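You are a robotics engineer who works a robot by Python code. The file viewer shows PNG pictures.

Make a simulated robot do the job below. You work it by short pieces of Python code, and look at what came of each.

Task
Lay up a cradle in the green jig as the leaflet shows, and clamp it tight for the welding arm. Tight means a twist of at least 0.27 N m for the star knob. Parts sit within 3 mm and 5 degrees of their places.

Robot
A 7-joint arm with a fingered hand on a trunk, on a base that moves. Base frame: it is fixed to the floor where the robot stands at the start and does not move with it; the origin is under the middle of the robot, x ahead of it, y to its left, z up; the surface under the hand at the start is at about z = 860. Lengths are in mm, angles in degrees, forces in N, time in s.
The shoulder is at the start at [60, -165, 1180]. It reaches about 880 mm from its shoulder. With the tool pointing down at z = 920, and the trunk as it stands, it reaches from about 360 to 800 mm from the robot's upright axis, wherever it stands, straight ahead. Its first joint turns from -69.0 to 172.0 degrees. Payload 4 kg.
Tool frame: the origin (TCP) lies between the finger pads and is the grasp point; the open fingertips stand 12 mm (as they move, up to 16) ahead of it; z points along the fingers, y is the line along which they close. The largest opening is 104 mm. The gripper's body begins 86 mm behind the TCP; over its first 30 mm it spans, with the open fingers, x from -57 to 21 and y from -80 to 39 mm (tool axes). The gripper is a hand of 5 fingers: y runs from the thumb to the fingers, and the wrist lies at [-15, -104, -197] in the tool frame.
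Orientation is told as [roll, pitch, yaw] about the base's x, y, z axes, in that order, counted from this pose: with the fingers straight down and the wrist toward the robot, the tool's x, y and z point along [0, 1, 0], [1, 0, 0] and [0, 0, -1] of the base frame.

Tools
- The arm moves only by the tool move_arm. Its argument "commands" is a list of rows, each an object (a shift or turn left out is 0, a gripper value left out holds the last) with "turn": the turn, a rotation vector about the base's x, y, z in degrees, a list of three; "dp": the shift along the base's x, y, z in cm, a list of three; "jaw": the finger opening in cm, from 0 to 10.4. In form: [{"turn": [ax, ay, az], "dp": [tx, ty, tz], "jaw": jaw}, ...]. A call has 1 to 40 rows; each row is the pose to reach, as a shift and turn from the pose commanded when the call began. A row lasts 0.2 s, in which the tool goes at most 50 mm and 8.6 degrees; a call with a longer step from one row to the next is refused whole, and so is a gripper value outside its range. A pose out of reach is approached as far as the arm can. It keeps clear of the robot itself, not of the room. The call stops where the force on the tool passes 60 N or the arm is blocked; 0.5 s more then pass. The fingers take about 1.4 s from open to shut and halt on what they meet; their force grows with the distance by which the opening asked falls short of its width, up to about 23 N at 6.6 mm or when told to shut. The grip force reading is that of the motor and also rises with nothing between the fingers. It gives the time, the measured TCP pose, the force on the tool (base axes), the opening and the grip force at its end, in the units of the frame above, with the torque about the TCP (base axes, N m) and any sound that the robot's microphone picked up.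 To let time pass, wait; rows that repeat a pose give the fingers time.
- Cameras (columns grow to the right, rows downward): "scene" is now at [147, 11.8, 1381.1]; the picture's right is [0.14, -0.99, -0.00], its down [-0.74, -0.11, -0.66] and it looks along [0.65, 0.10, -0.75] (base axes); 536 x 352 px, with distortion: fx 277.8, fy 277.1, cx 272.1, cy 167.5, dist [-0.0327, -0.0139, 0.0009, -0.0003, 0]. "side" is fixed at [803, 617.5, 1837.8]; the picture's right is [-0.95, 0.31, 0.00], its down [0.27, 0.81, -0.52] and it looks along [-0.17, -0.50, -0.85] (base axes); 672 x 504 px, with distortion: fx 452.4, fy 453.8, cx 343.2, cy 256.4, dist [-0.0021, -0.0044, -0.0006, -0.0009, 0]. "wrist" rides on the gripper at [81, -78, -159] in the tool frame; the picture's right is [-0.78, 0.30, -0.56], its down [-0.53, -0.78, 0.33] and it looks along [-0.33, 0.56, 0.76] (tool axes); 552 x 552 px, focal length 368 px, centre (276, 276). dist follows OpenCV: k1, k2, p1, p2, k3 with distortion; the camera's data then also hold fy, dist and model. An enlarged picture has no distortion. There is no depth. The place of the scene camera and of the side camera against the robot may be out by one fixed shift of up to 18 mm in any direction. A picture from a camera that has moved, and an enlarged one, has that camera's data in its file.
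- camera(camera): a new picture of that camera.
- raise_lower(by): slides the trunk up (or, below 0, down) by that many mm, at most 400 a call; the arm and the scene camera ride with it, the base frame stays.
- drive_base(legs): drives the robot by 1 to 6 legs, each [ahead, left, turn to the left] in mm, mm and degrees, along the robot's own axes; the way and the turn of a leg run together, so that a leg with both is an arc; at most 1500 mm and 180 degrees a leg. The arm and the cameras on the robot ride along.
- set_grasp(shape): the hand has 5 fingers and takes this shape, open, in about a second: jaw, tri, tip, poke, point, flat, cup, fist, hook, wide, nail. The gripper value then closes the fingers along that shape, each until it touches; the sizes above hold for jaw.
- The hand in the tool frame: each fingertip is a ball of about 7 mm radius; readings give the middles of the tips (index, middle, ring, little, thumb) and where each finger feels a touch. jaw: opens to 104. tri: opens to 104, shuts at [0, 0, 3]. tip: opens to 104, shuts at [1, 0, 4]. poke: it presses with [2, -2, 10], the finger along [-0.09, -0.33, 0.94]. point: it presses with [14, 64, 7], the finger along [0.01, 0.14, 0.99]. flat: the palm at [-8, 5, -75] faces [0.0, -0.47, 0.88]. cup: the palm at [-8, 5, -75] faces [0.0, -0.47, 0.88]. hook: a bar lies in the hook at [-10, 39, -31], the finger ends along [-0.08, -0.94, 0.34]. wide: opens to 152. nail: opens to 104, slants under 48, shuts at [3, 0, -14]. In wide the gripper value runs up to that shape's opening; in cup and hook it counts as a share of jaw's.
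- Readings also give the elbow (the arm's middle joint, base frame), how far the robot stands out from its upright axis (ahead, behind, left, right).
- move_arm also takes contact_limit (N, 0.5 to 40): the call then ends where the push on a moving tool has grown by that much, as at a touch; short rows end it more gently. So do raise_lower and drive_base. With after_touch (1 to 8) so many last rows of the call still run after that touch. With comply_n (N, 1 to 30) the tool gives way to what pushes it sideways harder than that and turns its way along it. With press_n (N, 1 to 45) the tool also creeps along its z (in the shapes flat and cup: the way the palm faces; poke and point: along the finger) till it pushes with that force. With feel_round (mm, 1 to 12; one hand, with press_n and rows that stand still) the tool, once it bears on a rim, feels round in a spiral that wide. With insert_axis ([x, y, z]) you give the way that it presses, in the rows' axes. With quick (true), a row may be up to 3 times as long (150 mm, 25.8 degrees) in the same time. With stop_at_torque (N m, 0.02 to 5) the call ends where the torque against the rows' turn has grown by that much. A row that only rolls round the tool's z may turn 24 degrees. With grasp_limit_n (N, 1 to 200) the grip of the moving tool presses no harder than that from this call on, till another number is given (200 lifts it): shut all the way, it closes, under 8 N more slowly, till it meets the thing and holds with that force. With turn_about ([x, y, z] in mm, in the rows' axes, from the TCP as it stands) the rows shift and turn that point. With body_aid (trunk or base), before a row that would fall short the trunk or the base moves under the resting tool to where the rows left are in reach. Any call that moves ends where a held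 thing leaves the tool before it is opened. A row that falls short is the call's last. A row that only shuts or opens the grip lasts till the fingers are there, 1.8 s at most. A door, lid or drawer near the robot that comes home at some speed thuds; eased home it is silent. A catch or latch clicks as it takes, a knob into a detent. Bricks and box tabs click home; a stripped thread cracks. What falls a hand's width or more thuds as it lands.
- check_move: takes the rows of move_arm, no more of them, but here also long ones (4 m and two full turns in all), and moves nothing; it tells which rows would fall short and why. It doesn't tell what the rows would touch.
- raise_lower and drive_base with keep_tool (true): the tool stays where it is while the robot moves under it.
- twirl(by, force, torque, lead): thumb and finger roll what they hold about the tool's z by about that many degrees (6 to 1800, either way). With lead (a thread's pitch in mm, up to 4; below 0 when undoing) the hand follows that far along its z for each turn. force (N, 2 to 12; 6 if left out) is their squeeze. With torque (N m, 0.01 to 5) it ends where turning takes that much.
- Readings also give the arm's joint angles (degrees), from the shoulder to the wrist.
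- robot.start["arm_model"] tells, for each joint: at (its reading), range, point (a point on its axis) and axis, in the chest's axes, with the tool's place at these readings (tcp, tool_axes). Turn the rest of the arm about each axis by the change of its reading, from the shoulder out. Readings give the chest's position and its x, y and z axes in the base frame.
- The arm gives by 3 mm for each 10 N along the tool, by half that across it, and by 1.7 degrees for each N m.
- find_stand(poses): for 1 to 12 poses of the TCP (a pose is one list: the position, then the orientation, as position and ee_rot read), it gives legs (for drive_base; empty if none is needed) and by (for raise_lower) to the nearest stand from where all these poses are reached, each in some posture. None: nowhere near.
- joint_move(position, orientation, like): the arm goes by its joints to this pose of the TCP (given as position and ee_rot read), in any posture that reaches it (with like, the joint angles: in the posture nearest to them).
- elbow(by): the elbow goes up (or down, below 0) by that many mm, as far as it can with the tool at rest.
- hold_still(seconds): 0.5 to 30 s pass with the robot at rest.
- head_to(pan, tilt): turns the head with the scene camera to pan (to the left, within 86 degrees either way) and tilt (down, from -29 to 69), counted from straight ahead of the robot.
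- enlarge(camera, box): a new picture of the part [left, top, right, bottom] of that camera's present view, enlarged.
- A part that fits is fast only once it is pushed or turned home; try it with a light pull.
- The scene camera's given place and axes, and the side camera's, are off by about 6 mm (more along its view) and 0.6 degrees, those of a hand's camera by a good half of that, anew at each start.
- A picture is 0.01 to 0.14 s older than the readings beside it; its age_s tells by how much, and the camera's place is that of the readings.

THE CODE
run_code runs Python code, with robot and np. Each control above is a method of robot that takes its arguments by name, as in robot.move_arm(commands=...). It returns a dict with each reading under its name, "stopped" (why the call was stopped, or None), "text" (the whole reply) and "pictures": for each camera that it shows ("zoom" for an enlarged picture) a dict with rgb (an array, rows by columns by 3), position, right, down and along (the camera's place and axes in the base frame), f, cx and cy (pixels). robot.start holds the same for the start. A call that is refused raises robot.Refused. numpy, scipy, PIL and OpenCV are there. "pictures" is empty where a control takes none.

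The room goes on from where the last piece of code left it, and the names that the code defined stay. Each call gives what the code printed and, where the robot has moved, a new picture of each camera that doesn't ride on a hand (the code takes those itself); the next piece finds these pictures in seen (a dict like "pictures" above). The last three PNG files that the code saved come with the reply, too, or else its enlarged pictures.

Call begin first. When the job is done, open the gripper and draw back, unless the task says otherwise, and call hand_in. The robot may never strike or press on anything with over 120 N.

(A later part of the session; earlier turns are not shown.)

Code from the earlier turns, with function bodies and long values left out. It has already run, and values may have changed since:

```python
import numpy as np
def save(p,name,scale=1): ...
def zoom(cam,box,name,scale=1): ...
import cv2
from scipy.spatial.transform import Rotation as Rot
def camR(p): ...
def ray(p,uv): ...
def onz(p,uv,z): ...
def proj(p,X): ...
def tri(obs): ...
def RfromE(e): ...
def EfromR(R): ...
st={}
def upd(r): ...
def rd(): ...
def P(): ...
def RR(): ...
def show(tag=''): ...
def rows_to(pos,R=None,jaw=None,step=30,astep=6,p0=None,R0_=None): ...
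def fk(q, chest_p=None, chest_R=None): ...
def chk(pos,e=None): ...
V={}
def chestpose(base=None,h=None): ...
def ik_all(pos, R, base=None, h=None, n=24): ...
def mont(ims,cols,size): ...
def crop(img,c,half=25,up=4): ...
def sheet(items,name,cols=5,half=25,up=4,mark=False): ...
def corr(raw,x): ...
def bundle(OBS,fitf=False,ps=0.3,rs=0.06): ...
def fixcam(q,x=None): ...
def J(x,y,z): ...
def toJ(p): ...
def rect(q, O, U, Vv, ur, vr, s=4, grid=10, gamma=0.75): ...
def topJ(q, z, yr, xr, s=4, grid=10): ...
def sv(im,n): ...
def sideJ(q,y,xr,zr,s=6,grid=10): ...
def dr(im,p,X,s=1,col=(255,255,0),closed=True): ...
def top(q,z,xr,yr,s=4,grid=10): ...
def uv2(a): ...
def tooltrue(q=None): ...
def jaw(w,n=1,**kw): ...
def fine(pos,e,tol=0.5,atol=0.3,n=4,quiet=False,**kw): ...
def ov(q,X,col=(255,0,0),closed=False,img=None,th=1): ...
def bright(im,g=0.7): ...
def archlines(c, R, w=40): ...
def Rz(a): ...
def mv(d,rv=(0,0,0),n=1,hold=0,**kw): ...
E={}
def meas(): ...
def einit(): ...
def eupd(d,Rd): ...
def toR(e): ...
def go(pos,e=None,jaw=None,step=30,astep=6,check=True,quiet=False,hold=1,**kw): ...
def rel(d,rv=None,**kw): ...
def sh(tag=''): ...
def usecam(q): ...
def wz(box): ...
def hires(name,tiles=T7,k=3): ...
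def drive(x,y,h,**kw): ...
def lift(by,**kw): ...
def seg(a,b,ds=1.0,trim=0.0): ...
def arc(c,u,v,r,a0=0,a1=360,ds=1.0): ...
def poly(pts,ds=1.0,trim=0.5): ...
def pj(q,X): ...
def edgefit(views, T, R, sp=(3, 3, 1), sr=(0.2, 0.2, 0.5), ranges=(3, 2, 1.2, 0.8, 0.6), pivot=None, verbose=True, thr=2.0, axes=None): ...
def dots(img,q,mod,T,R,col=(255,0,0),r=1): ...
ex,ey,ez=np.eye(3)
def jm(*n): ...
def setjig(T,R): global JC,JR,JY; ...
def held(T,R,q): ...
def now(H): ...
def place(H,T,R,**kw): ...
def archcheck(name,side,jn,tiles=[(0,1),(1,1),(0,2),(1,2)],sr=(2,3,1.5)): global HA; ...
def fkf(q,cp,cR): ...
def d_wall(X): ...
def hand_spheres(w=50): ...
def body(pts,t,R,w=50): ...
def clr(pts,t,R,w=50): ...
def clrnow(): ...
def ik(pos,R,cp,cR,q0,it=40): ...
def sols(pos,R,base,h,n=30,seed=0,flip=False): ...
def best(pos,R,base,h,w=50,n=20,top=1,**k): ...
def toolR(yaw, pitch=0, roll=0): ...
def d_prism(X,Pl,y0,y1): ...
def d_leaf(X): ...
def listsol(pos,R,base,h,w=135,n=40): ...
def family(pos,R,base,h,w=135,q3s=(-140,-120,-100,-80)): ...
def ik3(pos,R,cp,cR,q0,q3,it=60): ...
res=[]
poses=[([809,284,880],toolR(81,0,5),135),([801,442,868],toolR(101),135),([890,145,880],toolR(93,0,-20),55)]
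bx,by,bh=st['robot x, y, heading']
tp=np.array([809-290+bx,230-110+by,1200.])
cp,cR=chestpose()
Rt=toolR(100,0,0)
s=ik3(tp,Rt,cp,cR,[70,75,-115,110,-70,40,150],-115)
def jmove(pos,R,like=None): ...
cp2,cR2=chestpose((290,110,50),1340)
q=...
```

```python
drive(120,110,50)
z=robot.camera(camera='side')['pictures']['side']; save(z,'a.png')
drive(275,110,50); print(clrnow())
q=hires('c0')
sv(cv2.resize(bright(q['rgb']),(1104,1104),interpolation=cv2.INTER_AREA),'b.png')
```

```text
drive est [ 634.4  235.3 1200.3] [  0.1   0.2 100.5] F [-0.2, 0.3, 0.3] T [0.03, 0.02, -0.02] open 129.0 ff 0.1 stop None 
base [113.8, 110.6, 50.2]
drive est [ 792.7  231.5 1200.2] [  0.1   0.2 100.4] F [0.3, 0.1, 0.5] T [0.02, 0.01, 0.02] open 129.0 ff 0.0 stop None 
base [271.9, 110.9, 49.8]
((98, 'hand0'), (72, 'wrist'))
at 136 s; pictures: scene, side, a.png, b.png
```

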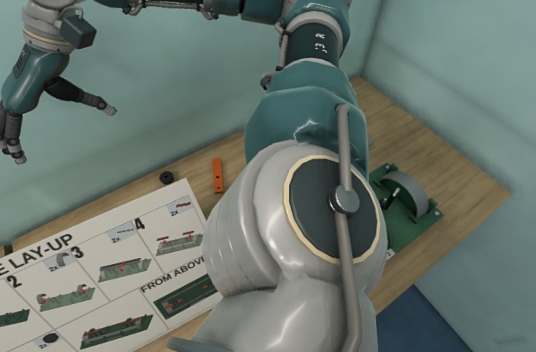

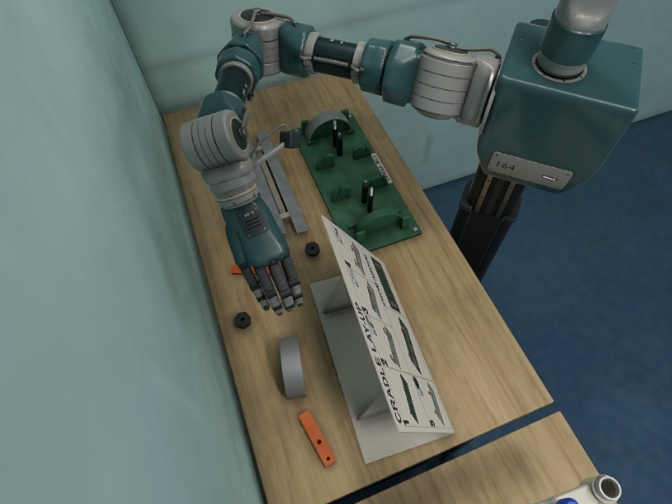

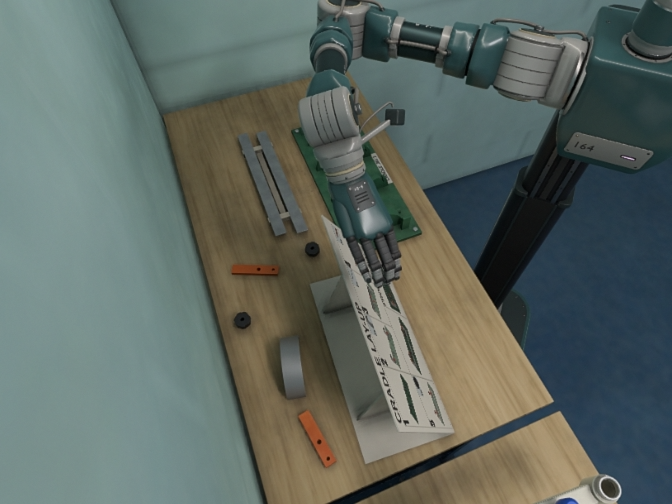

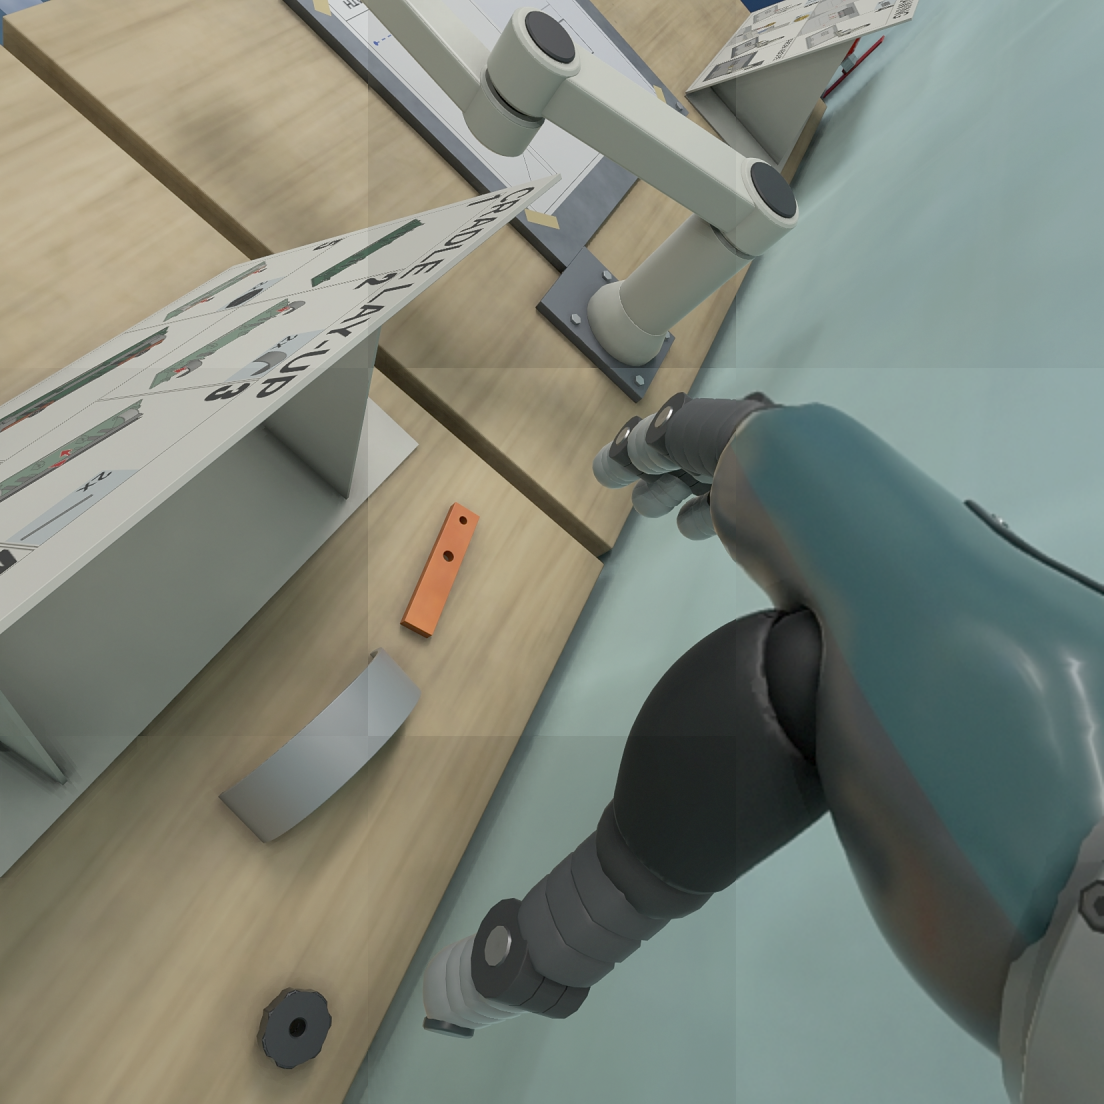

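```python
q=V['c0']; k=1.5
print('arch foot',onz(q,(219*k,797*k),860),onz(q,(267*k,842*k),860),onz(q,(371*k,655*k),860))
print('leaf base corner',onz(q,(418*k,445*k),862),'rib2',onz(q,(348*k,498*k),862),'rib1',onz(q,(66*k,782*k),862),'table corner',onz(q,(605*k,563*k),860))
o,v=ray(q,(561*k,175*k)); print('top left corner',o+v*(1131-o[2])/v[2])
o,v=ray(q,(380*k,328*k)); print('rib2 edge',o+v*(434-o[1])/v[1])
o,v=ray(q,(0*k,695*k)); print('rib1 edge',o+v*(182-o[1])/v[1])
print('knob',onz(q,(297*k,1027*k),882))
sv(top(q,860,(740,880),(190,380),5),'a.png')
sv(top(q,869,(760,850),(370,520),6),'b.png')
```

```text
arch foot [782.3 218.6 860. ] [822.3 214.1 860. ] [802.6 349.4 860. ]
leaf base corner [726.4 515.2 862. ] rib2 [715.4 433.1 862. ] rib1 [712.  180.3 862. ] table corner [923.1 563.9 860. ]
top left corner [ 685.7  506.8 1131. ]
rib2 edge [ 666.7  434.  1025.9]
rib1 edge [672.2 182.  980.8]
knob [893.5 145.5 882. ]
at 136 s; pictures: a.png, b.png
```

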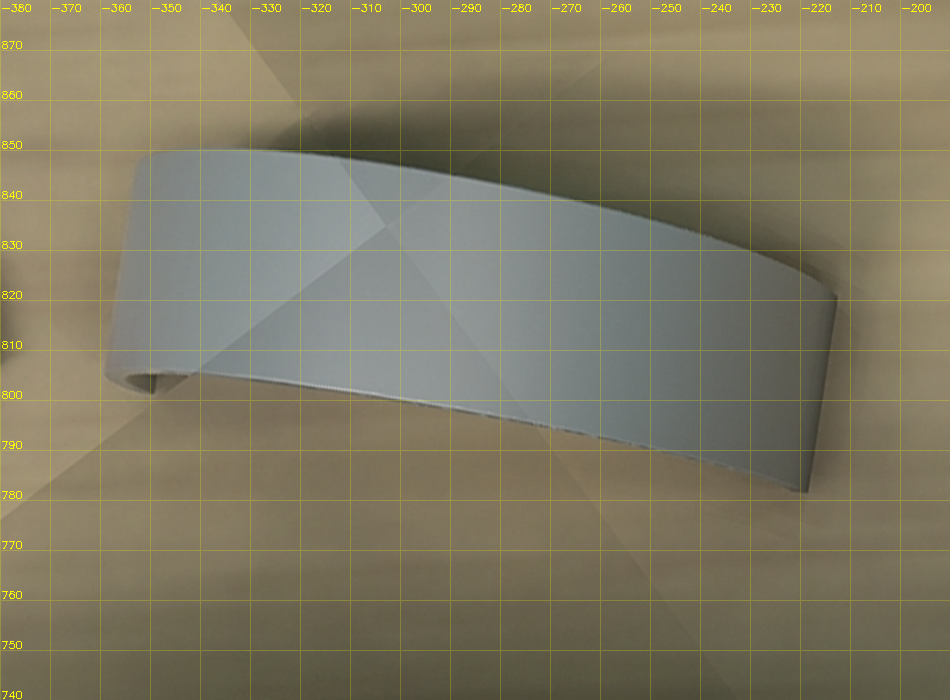

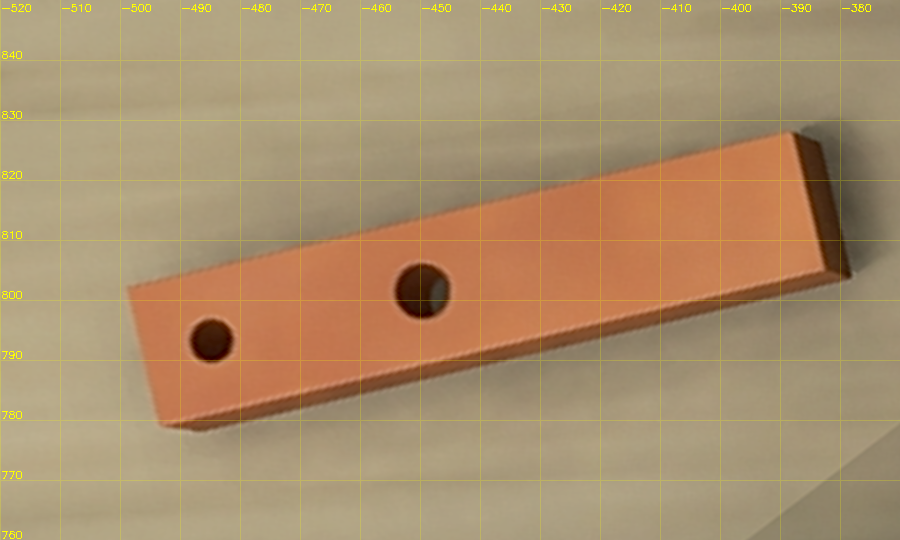

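```python
BOARD=np.array([[533,860],[680,1134],[689,1132],[542,858]],float); RIB=np.array([[538,860],[655,1080],[717,860]],float)
def creep(pos,R,ds=45,da=6,minc=12,verbose=True,**kw):
    pos=np.asarray(pos,float); p0=E['p'].copy(); R0_=E['R'].copy(); rv=Rot.from_matrix(R@R0_.T).as_rotvec()
    n=int(max(1,np.ceil(np.linalg.norm(pos-p0)/ds),np.ceil(np.degrees(np.linalg.norm(rv))/da)))
    for i in range(1,n+1):
        tp=p0+(pos-p0)*i/n; tR=Rot.from_rotvec(rv*i/n).as_matrix()@R0_
        cp,cR=np.array(st['chest position'],float),np.array(st['chest axes'],float).T
        qq=ik(tp,tR,cp,cR,st['joint angles'])
        if qq is not None:
            c=clr(*fkf(qq,cp,cR)[:3],st['opening'])
            if min(c[0][0],c[1][0])<minc: print('predicted too close',c); return False
        go(tp,tR,quiet=True,step=15,astep=3,hold=0,**kw); c=clrnow()
        if verbose: print(E['p'],np.round(st['joint angles']),st['elbow'],c,st['ft_force'],st['stopped'] or '')
        if st['stopped'] or min(c[0][0],c[1][0])<minc: return False
    return True
AB=np.array([811.3,282.9,860])
creep([815,283,1100],toolR(95,0,3),contact_limit=6) and creep([813,283,1000],toolR(88,0,5),contact_limit=6)
```

```text
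[ 799.7  248.6 1166.8] [ 112.   89. -107.  112.  -70.   62.  150.] [714.2, -146.1, 1342.2] ((87, 'hand0'), (65, 'wrist')) [-0.2, -1.0, 0.2] 
[ 807.8  266.  1133.5] [ 108.   86. -110.  109.  -71.   55.  151.] [725.4, -131.8, 1343.3] ((90, 'hand1'), (56, 'wrist')) [0.2, 0.2, 0.5] 
[ 814.9  283.5 1099.9] [ 104.   82. -112.  106.  -70.   50.  150.] [736.6, -113.5, 1344.4] ((98, 'hand2'), (46, 'wrist')) [-0.8, -0.6, -0.6] 
[ 814.2  282.8 1066.5] [ 100.   82. -113.  106.  -72.   44.  152.] [734.0, -112.5, 1338.3] ((96, 'cam'), (51, 'wrist')) [0.0, -0.1, -0.6] 
[ 813.9  283.1 1033. ] [  95.   80. -115.  104.  -73.   37.  153.] [739.8, -104.4, 1337.7] ((66, 'cam'), (52, 'wrist')) [0.4, 0.4, -0.7] 
[ 813.   283.3 1000.3] [  91.   78. -117.  103.  -73.   31.  153.] [745.8, -97.6, 1335.7] ((40, 'cam'), (55, 'wrist')) [-0.2, 0.7, -0.8]
at 148 s; pictures: scene, side
```

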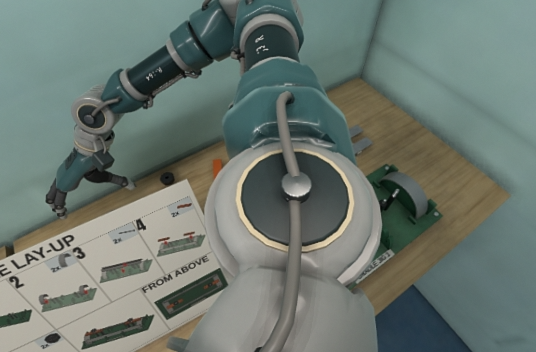

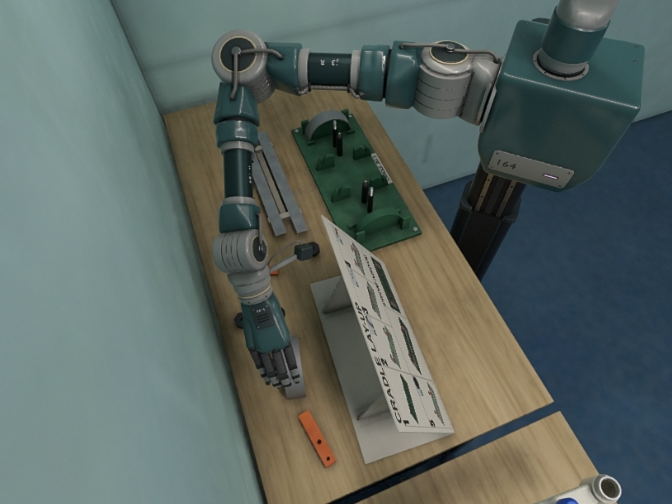

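```python
jaw(152,2,grasp_limit_n=14); sh()
creep([813,283,965],toolR(81.5,0,7),contact_limit=5)
q=hires('c1',tiles=[(0,1),(1,1),(0,2),(1,2)])
# arch frame: x = width axis (towards wall), y = span
AM3=np.vstack([arc([20,0,0],ey,ez,68,60,175,1.5),arc([-20,0,0],ey,ez,68,30,175,1.5),seg([-20,-68,0],[20,-68,0],1.5,2)])
Tb,Rb=edgefit([(q,AM3)],AB,Rz(-8.5),sp=(2,2,0.7),sr=(.05,.05,1),thr=1); print(Tb,Rot.from_matrix(Rb).as_euler('xyz',degrees=True))
im=bright(q['rgb']); dots(im,q,AM3,Tb,Rb); sv(im[500:1656,100:1150],'a.png')
```

```text
est [ 813.   283.3 1000.3] [ 5. -0. 88.] F [-0.2, -0.5, 0.8] T [-0.01, 0.04, -0.01] open 151.6 ff 0.0 stop None {'mean force': [-0.06, 0.0, 0.01]}
[812.8 282.9 982.4] [  89.   78. -118.  102.  -75.   28.  157.] [748.0, -91.8, 1329.8] ((27, 'cam'), (59, 'wrist')) [0.9, 1.1, -0.9] 
[813.2 282.9 964.8] [  87.   77. -119.  101.  -76.   24.  161.] [747.8, -85.4, 1325.9] ((19, 'cam'), (61, 'wrist')) [-0.3, 0.1, 1.0] 
fit dx [0.54, -0.12, -1.13, -0.0, -0.0, -0.1] n 230 / 230 med|e| 0.037 sd [0.09, 0.05, 0.22, 0.05, 0.05, 0.05]
[811.8 282.7 858.9] [-0.  -0.  -8.6]
at 151 s; pictures: scene, side, a.png
```

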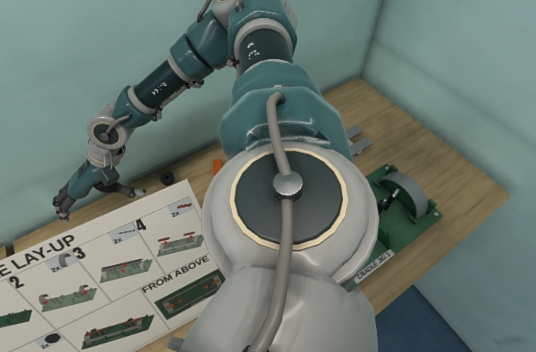

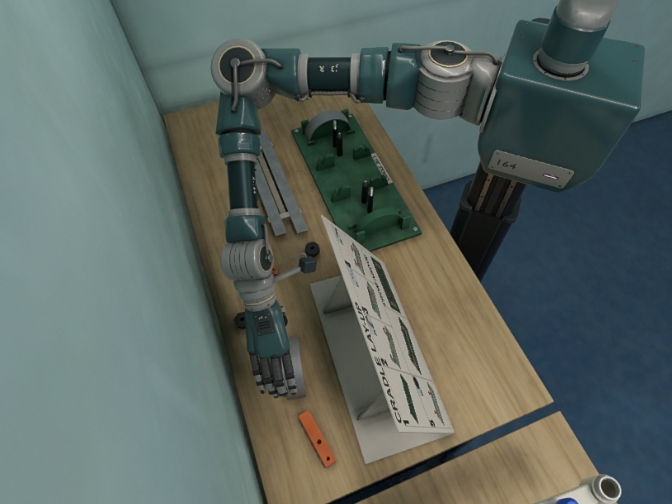

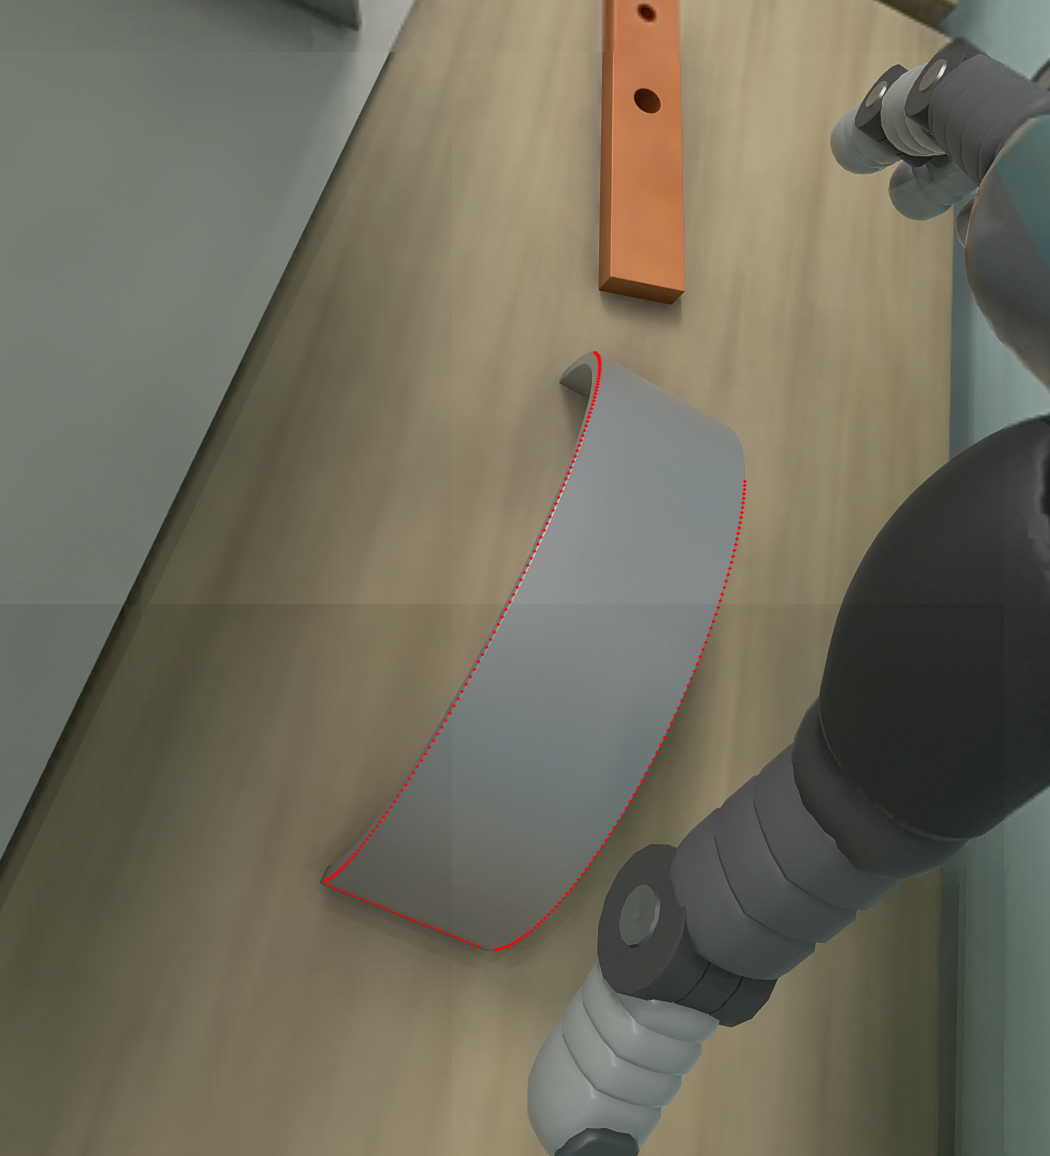

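```python
ok=creep([812.1,282.7,868],toolR(81.4,0,7),ds=25,contact_limit=4)
z=wz([0,100,452,552]); a=bright(z['rgb'])
if ok:
    jaw(142,1); sh(); jaw(120,3,grasp_limit_n=14); sh(); print(st['fingertips'])
    z=wz([0,100,452,552]); 
    for L in archlines(Tb,Rb): ov(z,L)
    sv(np.hstack([a,bright(z['rgb'])]),'a.png')
```

```text
[813.1 282.9 940.6] [  84.   74. -119.   98.  -74.   20.  157.] [752.8, -77.5, 1319.5] ((18, 'cam'), (61, 'wrist')) [-0.5, 0.3, -0.1] 
[812.8 282.4 916.3] [  80.   72. -119.   96.  -71.   17.  154.] [753.3, -64.6, 1311.4] ((28, 'cam'), (62, 'wrist')) [-0.2, 0.9, 0.2] 
[812.2 283.1 892.2] [  75.   70. -117.   93.  -67.   14.  150.] [756.0, -54.8, 1297.4] ((38, 'cam'), (63, 'wrist')) [0.5, 0.9, 0.3] 
[812.8 283.2 870.8] [  70.   69. -114.   90.  -62.   14.  143.] [756.6, -50.2, 1287.0] ((42, 'cam'), (61, 'wrist')) [-0.2, -1.0, 0.6] stopped in row 2: the force on the tool changed by as much as was asked; the commanded pose now lies on the row's line, as far along as the tool got
at 158 s; pictures: scene, side, 391_zoom.png
```

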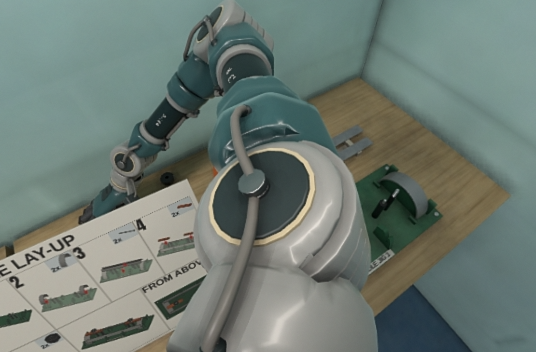

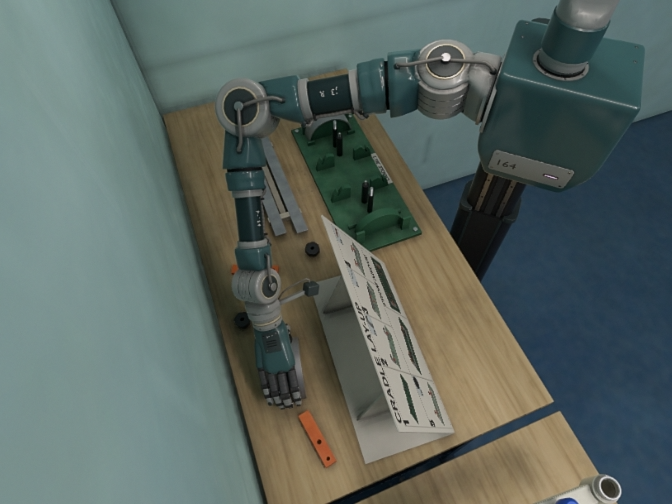

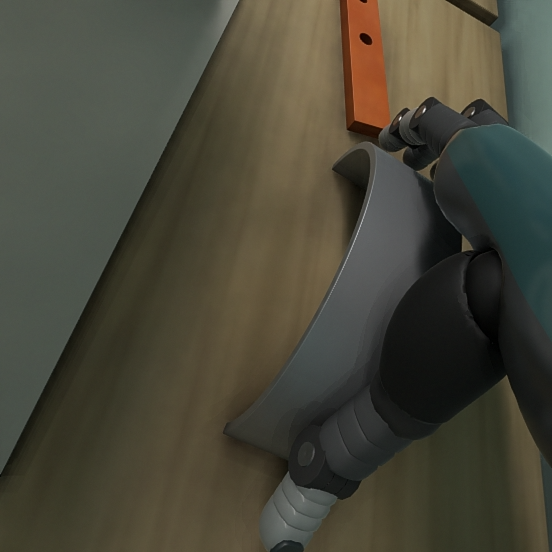

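```python
sh(); rel([0,0,1.5]); 
jaw(142,1); sh(); jaw(120,3,grasp_limit_n=14); sh(); print(st['fingertips'])
z=wz([0,100,452,552]); 
for L in archlines(Tb,Rb): ov(z,L)
sv(bright(z['rgb']),'a.png')
```

```text
est [812.8 283.2 870.8] [ 7.1 -0.1 81.6] F [-0.2, -1.0, 0.6] T [-0.03, -0.02, -0.01] open 151.6 ff 0.1 stop stopped in row 2: the force on the tool changed by as much as was asked; the commanded pose now lies on the row's line, as far along as the tool got {'stopped in row 2': "the force on the tool changed by as much as was asked; the commanded pose now lies on the row's line, as far along as the tool got"}
 est [811.9 283.1 873.2] [ 7.  -0.1 81.6] F [0.4, -0.7, -0.2] T [-0.04, 0.02, 0.0] open 151.6 ff 0.1 stop None 
 est [811.9 283.1 873.2] [ 7.  -0.1 81.6] F [-0.5, -1.3, 1.3] T [-0.02, 0.0, -0.01] open 143.3 ff 5.0 stop None {'mean force': [-0.39, -0.64, 0.55], 'touch': [None, None, None, None, [-1.8, -50.5, -24.9]]}
 est [811.9 283.1 873.2] [ 7.  -0.1 81.6] F [1.2, 0.8, 2.0] T [0.1, -0.01, 0.0] open 131.4 ff 11.2 stop stopped in row 3: the held thing left the tool; the commanded pose is now the measured one {'mean force': [-0.33, -0.48, 0.97], 'touch': [[5.3, 67.1, -3.5], [-10.7, 67.5, -3.7], None, None, [0.1, -63.0, -5.5]], 'stopped in row 3': 'the held thing left the tool; the commanded pose is now the measured one'}
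[[6.4, 71.6, -6.0], [-10.6, 73.4, -4.6], [-26.9, 68.7, -4.6], [-43.1, 63.5, -24.7], [0.4, -69.7, -3.3]]
at 161 s; pictures: scene, side, a.png
```

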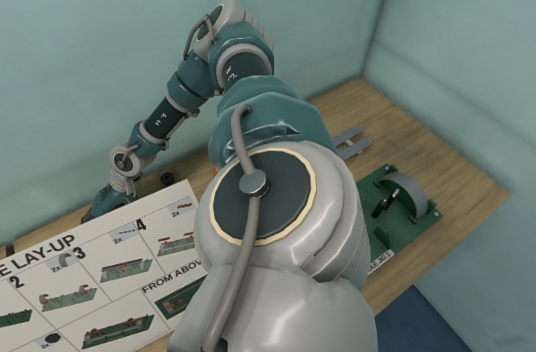

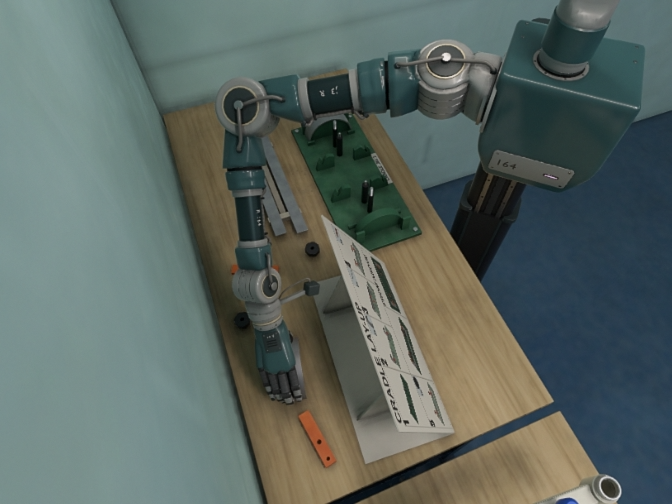

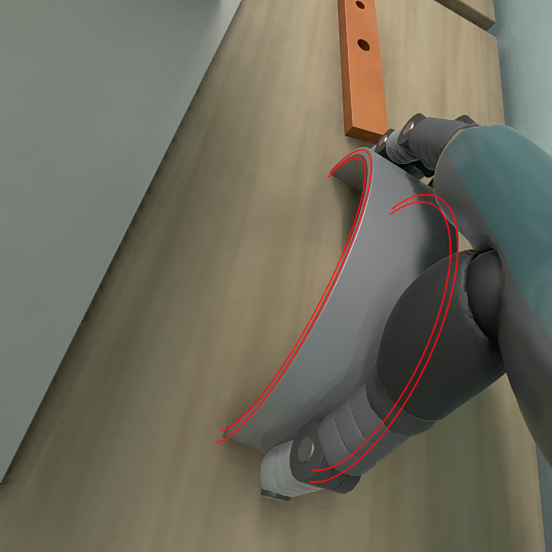

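```python
einit(); jaw(118,3,grasp_limit_n=16); sh()
rel([0,0,4],step=2,hold=3); sh()
rel([0,0,4],step=2,hold=3); upd(robot.hold_still(seconds=2)); sh(); print(st['fingertips'])
z=wz([0,100,452,552]); 
for L in archlines(Tb+[0.3,2,8],Rb): ov(z,L)
sv(bright(z['rgb']),'a.png')
```

```text
est [811.  283.8 874.6] [ 7.1 -0.4 81.6] F [0.6, -0.6, 4.1] T [0.24, -0.02, -0.05] open 126.2 ff 15.9 stop None {'mean force': [0.75, 1.28, 3.16], 'touch': [[5.9, 67.1, -4.1], [-12.0, 68.0, -2.8], None, None, [0.3, -63.2, -2.9]]}
 est [810.5 283.8 878.1] [ 7.1 -0.2 81.7] F [-0.5, 0.5, -0.8] T [0.04, 0.0, -0.04] open 125.8 ff 15.5 stop None {'mean force': [0.4, 0.22, -0.18], 'touch': [[6.3, 66.2, -3.8], [-10.9, 67.4, -2.4], None, None, [-0.3, -64.4, -1.9]]}
 est [810.5 283.8 878.1] [ 7.1 -0.2 81.7] F [-0.5, 0.5, -0.8] T [0.04, 0.0, -0.04] open 125.8 ff 15.5 stop None {'mean force': [0.4, 0.22, -0.18], 'touch': [[6.3, 66.2, -3.8], [-10.9, 67.4, -2.4], None, None, [-0.3, -64.4, -1.9]]}
 est [810.9 284.  882.2] [ 7.1 -0.3 81.6] F [0.4, 1.2, 0.9] T [-0.03, 0.0, -0.03] open 120.3 ff 10.6 stop None {'mean force': [0.23, 0.16, -0.05], 'touch': [[6.3, 64.5, -1.1], [-11.7, 65.9, -0.9], None, None, [0.0, -62.8, -1.2]]}
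 est [810.9 284.  882.2] [ 7.1 -0.3 81.6] F [0.5, -1.5, 1.6] T [0.02, -0.02, 0.0] open 120.7 ff 10.2 stop None {'mean force': [0.29, 0.07, 0.56], 'touch': [[6.5, 65.2, -3.0], [-10.6, 67.3, -1.5], None, None, [0.8, -61.6, 0.1]]}
[[5.9, 68.5, -3.6], [-11.1, 71.7, -2.1], [-27.5, 62.2, -2.0], [-42.7, 59.6, -20.7], [0.5, -67.3, -3.1]]
at 167 s; pictures: scene, side, a.png
```

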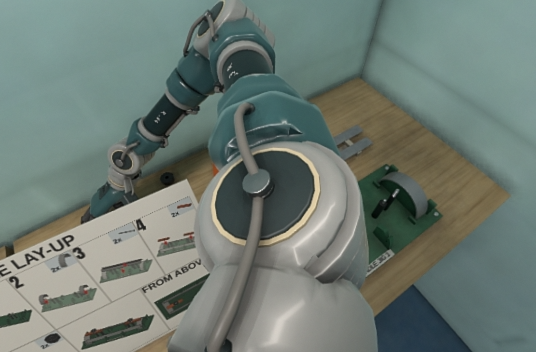

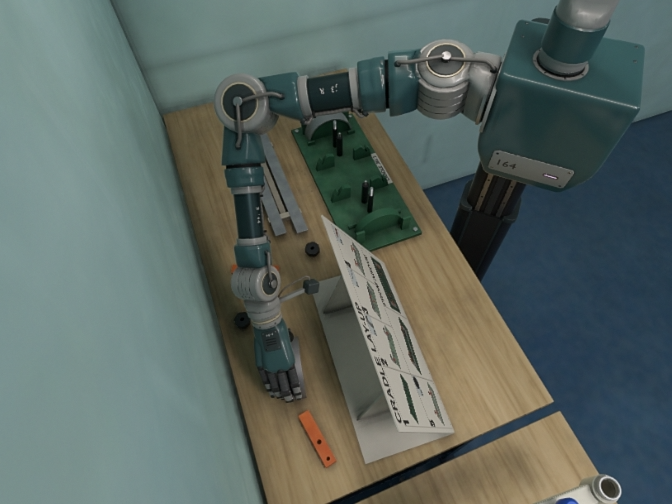

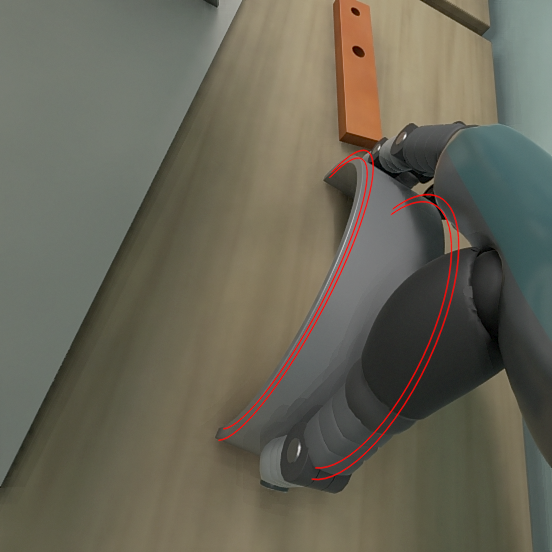

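```python
jaw(140,2); go([811.5,283.5,875],toolR(81.5,0,7),step=2,contact_limit=4)
jaw(120,3,grasp_limit_n=7); sh(); einit()
ok=creep([805,240,875.3],toolR(85,0,7),ds=22,contact_limit=8); sh()
z=wz([0,100,452,552]); 
for L in archlines(np.r_[E['p'][:2],859]+[-0.5,1.5,0],Rz(-5)): ov(z,L)
sv(bright(z['rgb']),'a.png')
```

```text
est [811.6 283.3 875. ] [ 7.  -0.1 81.5] F [0.1, -0.7, 0.8] T [-0.03, -0.02, -0.01] open 140.4 ff 0.0 stop None 
 est [811.6 283.3 875. ] [ 7.  -0.1 81.5] F [0.4, -0.3, 2.0] T [-0.02, 0.0, -0.01] open 130.6 ff 6.4 stop None {'mean force': [0.1, 0.23, 1.26], 'touch': [[6.0, 67.3, -4.3], [-11.4, 67.5, -2.6], None, None, [-0.4, -63.0, -3.5]]}
[808.3 262.5 875.2] [  68.   72. -112.   92.  -61.   15.  139.] [750.8, -67.9, 1288.9] ((38, 'cam'), (65, 'wrist')) [0.4, 1.2, 3.4] 
[804.4 240.1 875.8] [  64.   75. -108.   93.  -56.   17.  131.] [745.9, -83.9, 1289.2] ((41, 'cam'), (66, 'wrist')) [-0.3, 1.9, 3.4] 
 est [804.4 240.1 875.8] [ 7.   0.1 85. ] F [-0.3, 1.9, 3.4] T [0.06, -0.03, 0.0] open 126.8 ff 6.2 stop None {'touch': [[6.3, 67.4, -4.2], [-10.9, 67.3, -3.1], None, None, [0.1, -62.6, -2.2]]}
at 174 s; pictures: scene, side, a.png
```

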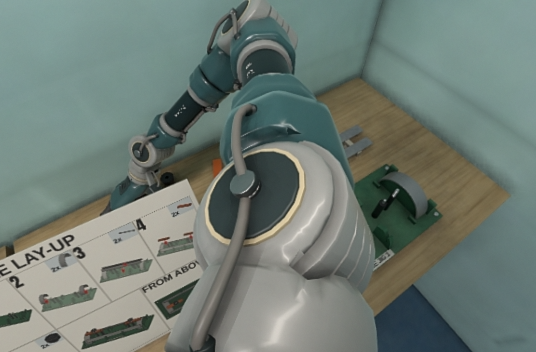

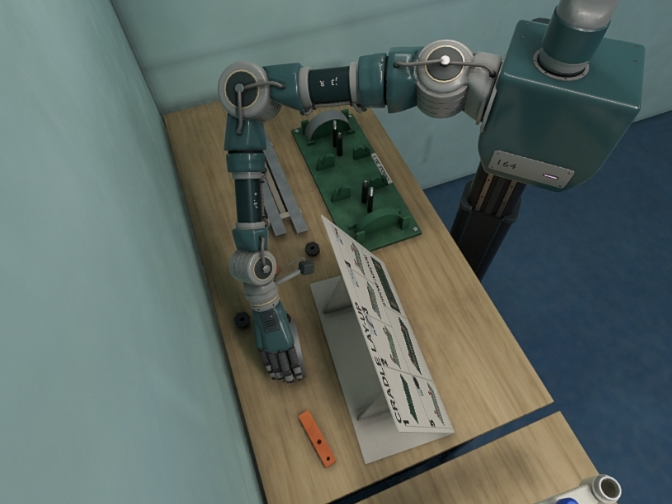

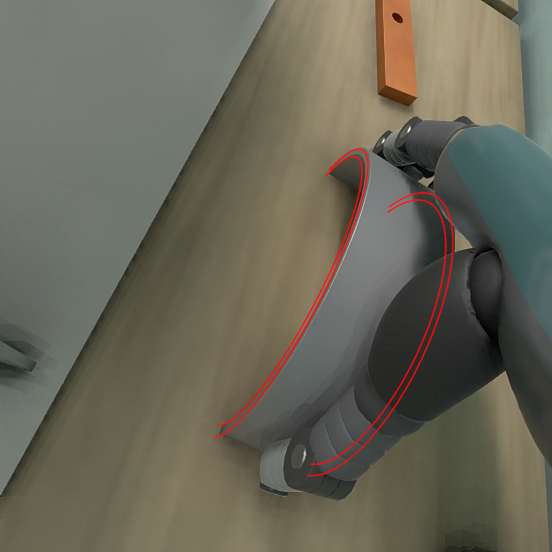

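```python
rel([0,0,2]); jaw(148,2,grasp_limit_n=14); sh()
ok=creep([807,240,950],toolR(88,0,6),ds=25,contact_limit=4) and creep([812,330,955],toolR(100,0,2),contact_limit=5) and creep([803.5,441,940],toolR(103,0,0),contact_limit=5)
q=hires('s0',tiles=[(0,1),(1,1),(0,2),(1,2),(0,0),(1,0)])
# strap frame: origin big hole on the top face, +x towards the small hole
def strapmodel(x0=-66,x1=48,holes=True,ends=(1,1)):
    L=[seg([x0,12,0],[x1,12,0],2,1),seg([x0,-12,0],[x1,-12,0],2,1)]
    if ends[0]: L.append(seg([-66,-12,0],[-66,12,0],1,1))
    if ends[1]: L.append(seg([48,-12,0],[48,12,0],1,1))
    if holes: L+=[arc([0,0,0],ex,ey,4.7,ds=0.7),arc([36,0,0],ex,ey,3.6,ds=0.7)]
    return np.vstack(L)
SM=strapmodel()
Ts,Rs=edgefit([(q,SM)],[801.5,449.6,869],Rz(103),sp=(2,2,2),sr=(.05,.05,1)); print(Ts,Rot.from_matrix(Rs).as_euler('xyz',degrees=True))
im=bright(q['rgb']); dots(im,q,SM,Ts,Rs,(0,255,255)); sv(im[500:1656,100:1150],'a.png')
```

```text
est [804.1 240.1 877.5] [ 7.   0.1 85. ] F [0.1, 1.3, 1.1] T [0.07, 0.0, 0.0] open 126.7 ff 7.7 stop None {'touch': [[6.0, 67.3, -4.2], [-11.0, 68.4, -3.1], None, None, [-0.1, -63.5, -2.2]]}
 est [804.1 240.1 877.5] [ 7.   0.1 85. ] F [0.6, 0.1, 0.2] T [0.01, 0.02, -0.01] open 146.8 ff 0.1 stop None {'mean force': [-0.38, 0.66, 0.36]}
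[805.3 239.7 901.4] [  68.   78. -109.   96.  -60.   20.  134.] [742.6, -99.1, 1301.6] ((34, 'cam'), (63, 'wrist')) [0.6, -0.5, -0.6] 
[805.7 239.9 925.7] [  72.   80. -109.   99.  -66.   24.  140.] [740.3, -105.0, 1309.4] ((22, 'cam'), (63, 'wrist')) [-0.7, -0.2, -0.2] 
[807.4 240.1 950.2] [  74.   82. -107.  101.  -68.   27.  142.] [732.7, -116.4, 1319.0] ((17, 'cam'), (61, 'wrist')) [0.2, -0.6, 0.5] 
[809.3 269.8 951.6] [  75.   77. -106.   98.  -68.   28.  141.] [743.8, -95.2, 1311.8] ((22, 'cam'), (53, 'wrist')) [0.1, 0.3, -0.2] 
[810.4 300.4 952.9] [  75.   73. -105.   96.  -68.   30.  139.] [756.7, -63.9, 1304.8] ((25, 'cam'), (47, 'wrist')) [-0.4, 0.8, 0.7] 
[812.3 329.5 954.6] [  76.   68. -104.   92.  -68.   32.  137.] [760.8, -41.1, 1299.0] ((29, 'cam'), (42, 'wrist')) [-0.3, -0.4, -0.3] 
[809.5 366.2 949.4] [  78.   62. -107.   89.  -68.   31.  139.] [768.9, -5.6, 1300.3] ((28, 'cam'), (42, 'wrist')) [0.4, 0.7, 0.2] 
[806.1 403.6 945. ] [  78.   56. -107.   84.  -68.   31.  140.] [775.2, 30.8, 1295.6] ((26, 'cam'), (43, 'wrist')) [0.9, 0.4, -0.6] 
[803.6 441.2 940.8] [  77.   50. -105.   79.  -67.   32.  139.] [775.6, 65.7, 1284.5] ((26, 'cam'), (43, 'wrist')) [0.4, 0.1, -0.1] 
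fit dx [-0.95, 0.13, -0.94, 0.01, 0.0, 0.07] n 236 / 236 med|e| 0.031 sd [0.07, 0.07, 0.17, 0.05, 0.05, 0.05]
[801.6 448.6 868.1] [  0.    0.  103.1]
at 192 s; pictures: scene, side, a.png
```

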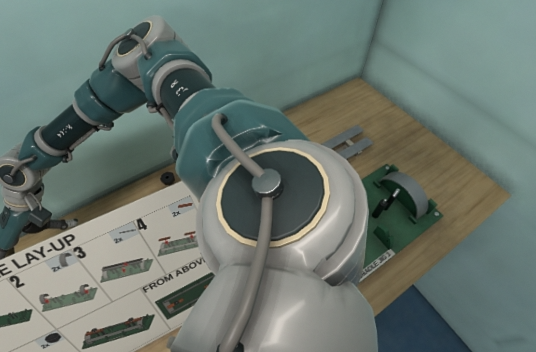

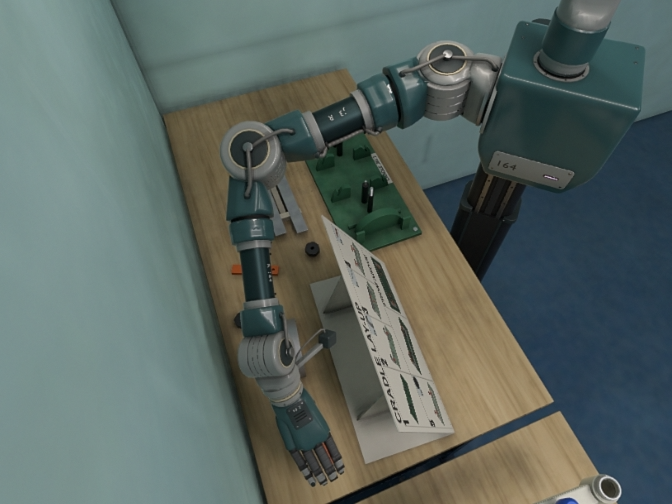

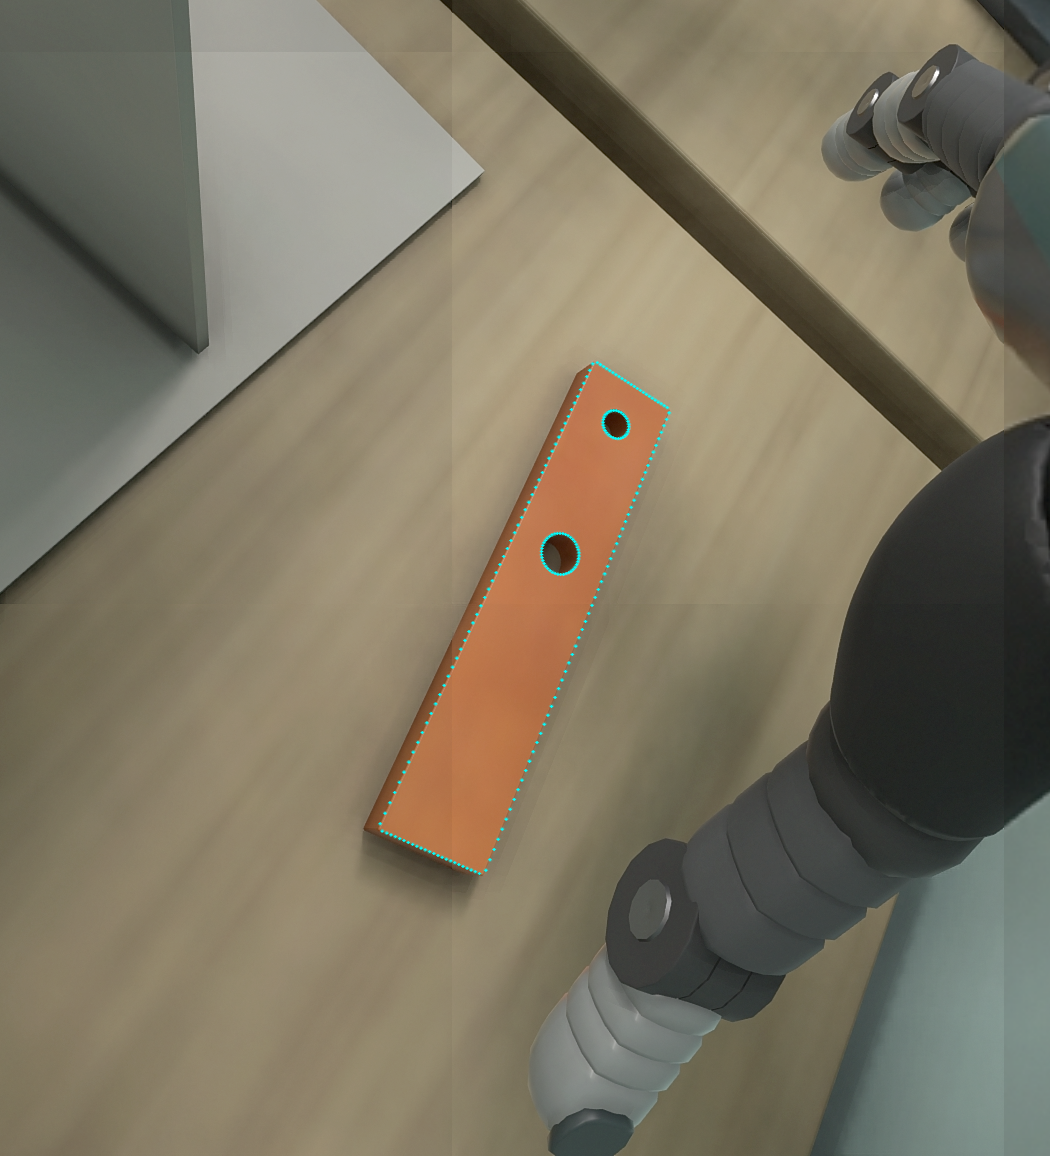

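```python
jaw(124,2)
Rg=toolR(103.1,-0.8,0)
ok=creep([801.7,439.3,880],Rg,ds=30,contact_limit=4)
go([801.7,439.3,872],Rg,step=4,contact_limit=4)
go([801.7,439.3,860],Rg,step=1,contact_limit=3); print(st['fingertips'])
z=wz([0,100,452,552]); sv(bright(z['rgb']),'a.png')
```

```text
[803.  440.6 920.3] [  74.   49. -105.   77.  -66.   30.  136.] [768.8, 66.0, 1271.8] ((34, 'cam'), (45, 'wrist')) [-0.7, -0.5, -0.5] 
[802.2 440.4 900.5] [  72.   48. -104.   75.  -66.   28.  134.] [768.3, 68.1, 1258.2] ((43, 'cam'), (46, 'wrist')) [-0.8, 0.1, -1.0] 
[801.7 439.4 879.8] [  69.   47. -103.   72.  -64.   27.  131.] [762.1, 74.2, 1244.4] ((52, 'cam'), (47, 'wrist')) [0.4, -1.2, 0.2] 
 est [801.9 439.3 871.8] [ -0.1  -0.7 103. ] F [0.0, -0.4, 0.4] T [-0.01, 0.01, -0.03] open 123.9 ff 0.0 stop None 
 est [801.  439.8 864.3] [  0.3  -0.9 103.4] F [0.3, 0.5, 1.0] T [-0.01, 0.01, -0.03] open 123.2 ff 0.1 stop stopped in row 11: the force on the tool changed by as much as was asked; the commanded pose now lies on the row's line, as far along as the tool got {'touch': [None, [-10.9, 72.9, 6.2], None, None, [-0.2, -69.8, 2.4]], 'stopped in row 11': "the force on the tool changed by as much as was asked; the commanded pose now lies on the row's line, as far along as the tool got"}
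[[5.7, 68.2, -3.1], [-10.9, 69.4, -1.8], [-27.6, 69.9, -6.6], [-43.9, 65.8, -26.7], [-0.2, -69.6, -4.2]]
at 201 s; pictures: scene, side, a.png
```

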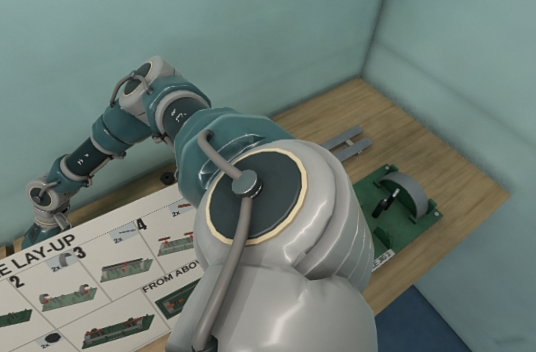

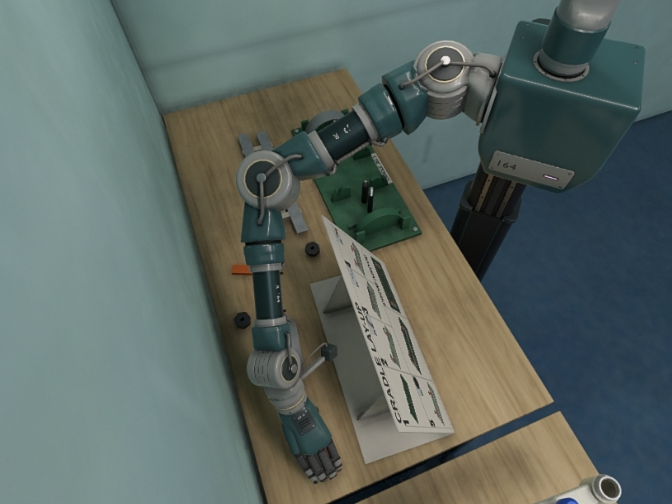

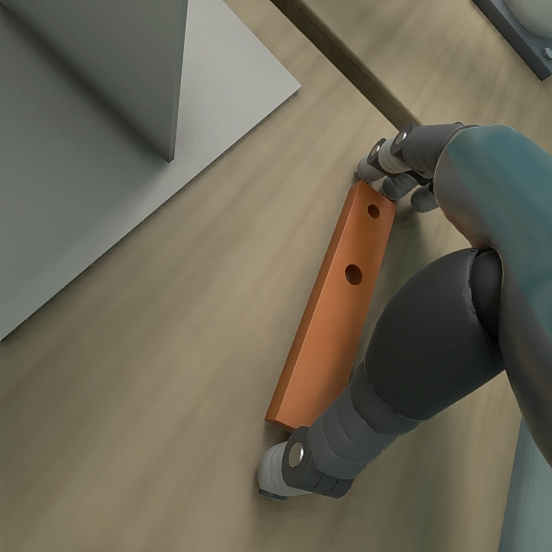

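```python
rel([0,0,2.5]); jaw(100,3,grasp_limit_n=18); sh(); print(st['fingertips'])
rel([0,0,6],step=2,hold=3)
upd(robot.hold_still(seconds=1.5)); sh(); print(st['fingertips'])
z=wz([0,100,452,552]); sv(bright(z['rgb']),'a.png')
```

```text
est [800.3 440.  866.5] [  0.3  -0.9 103.4] F [0.0, -0.6, -0.2] T [0.02, -0.02, 0.03] open 123.2 ff 0.1 stop None 
 est [800.3 440.  866.5] [  0.3  -0.9 103.4] F [1.1, -1.4, 3.3] T [0.02, -0.01, 0.01] open 113.4 ff 18.1 stop None {'mean force': [-0.01, -0.74, 2.03], 'touch': [[5.7, 57.7, -0.4], [-9.9, 61.3, 3.7], None, None, [0.0, -57.7, -1.6]]}
[[6.5, 63.4, -0.5], [-11.1, 62.8, 1.3], [-27.0, 58.7, 0.4], [-42.5, 55.7, -19.4], [0.2, -60.6, -0.5]]
 est [800.8 439.9 872.1] [  0.3  -0.9 103.4] F [0.7, 0.0, -1.8] T [-0.04, -0.02, 0.01] open 112.4 ff 18.0 stop None {'mean force': [0.35, 0.1, -1.65], 'touch': [[6.2, 58.2, -1.0], [-11.2, 57.6, 0.7], None, None, [-0.1, -56.4, -1.8]]}
 est [800.8 439.9 872.1] [  0.3  -0.9 103.4] F [-0.5, 0.4, -1.5] T [0.05, 0.02, 0.0] open 109.6 ff 6.7 stop None {'mean force': [0.02, 0.08, -2.13], 'touch': [[6.3, 58.4, -0.8], [-10.9, 56.2, 1.6], None, None, [0.2, -56.0, -0.8]]}
[[6.3, 63.5, -0.2], [-11.3, 63.1, 2.5], [-26.5, 56.7, -0.6], [-42.2, 55.5, -17.6], [0.5, -61.5, -0.3]]
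at 206 s; pictures: scene, side, a.png
```

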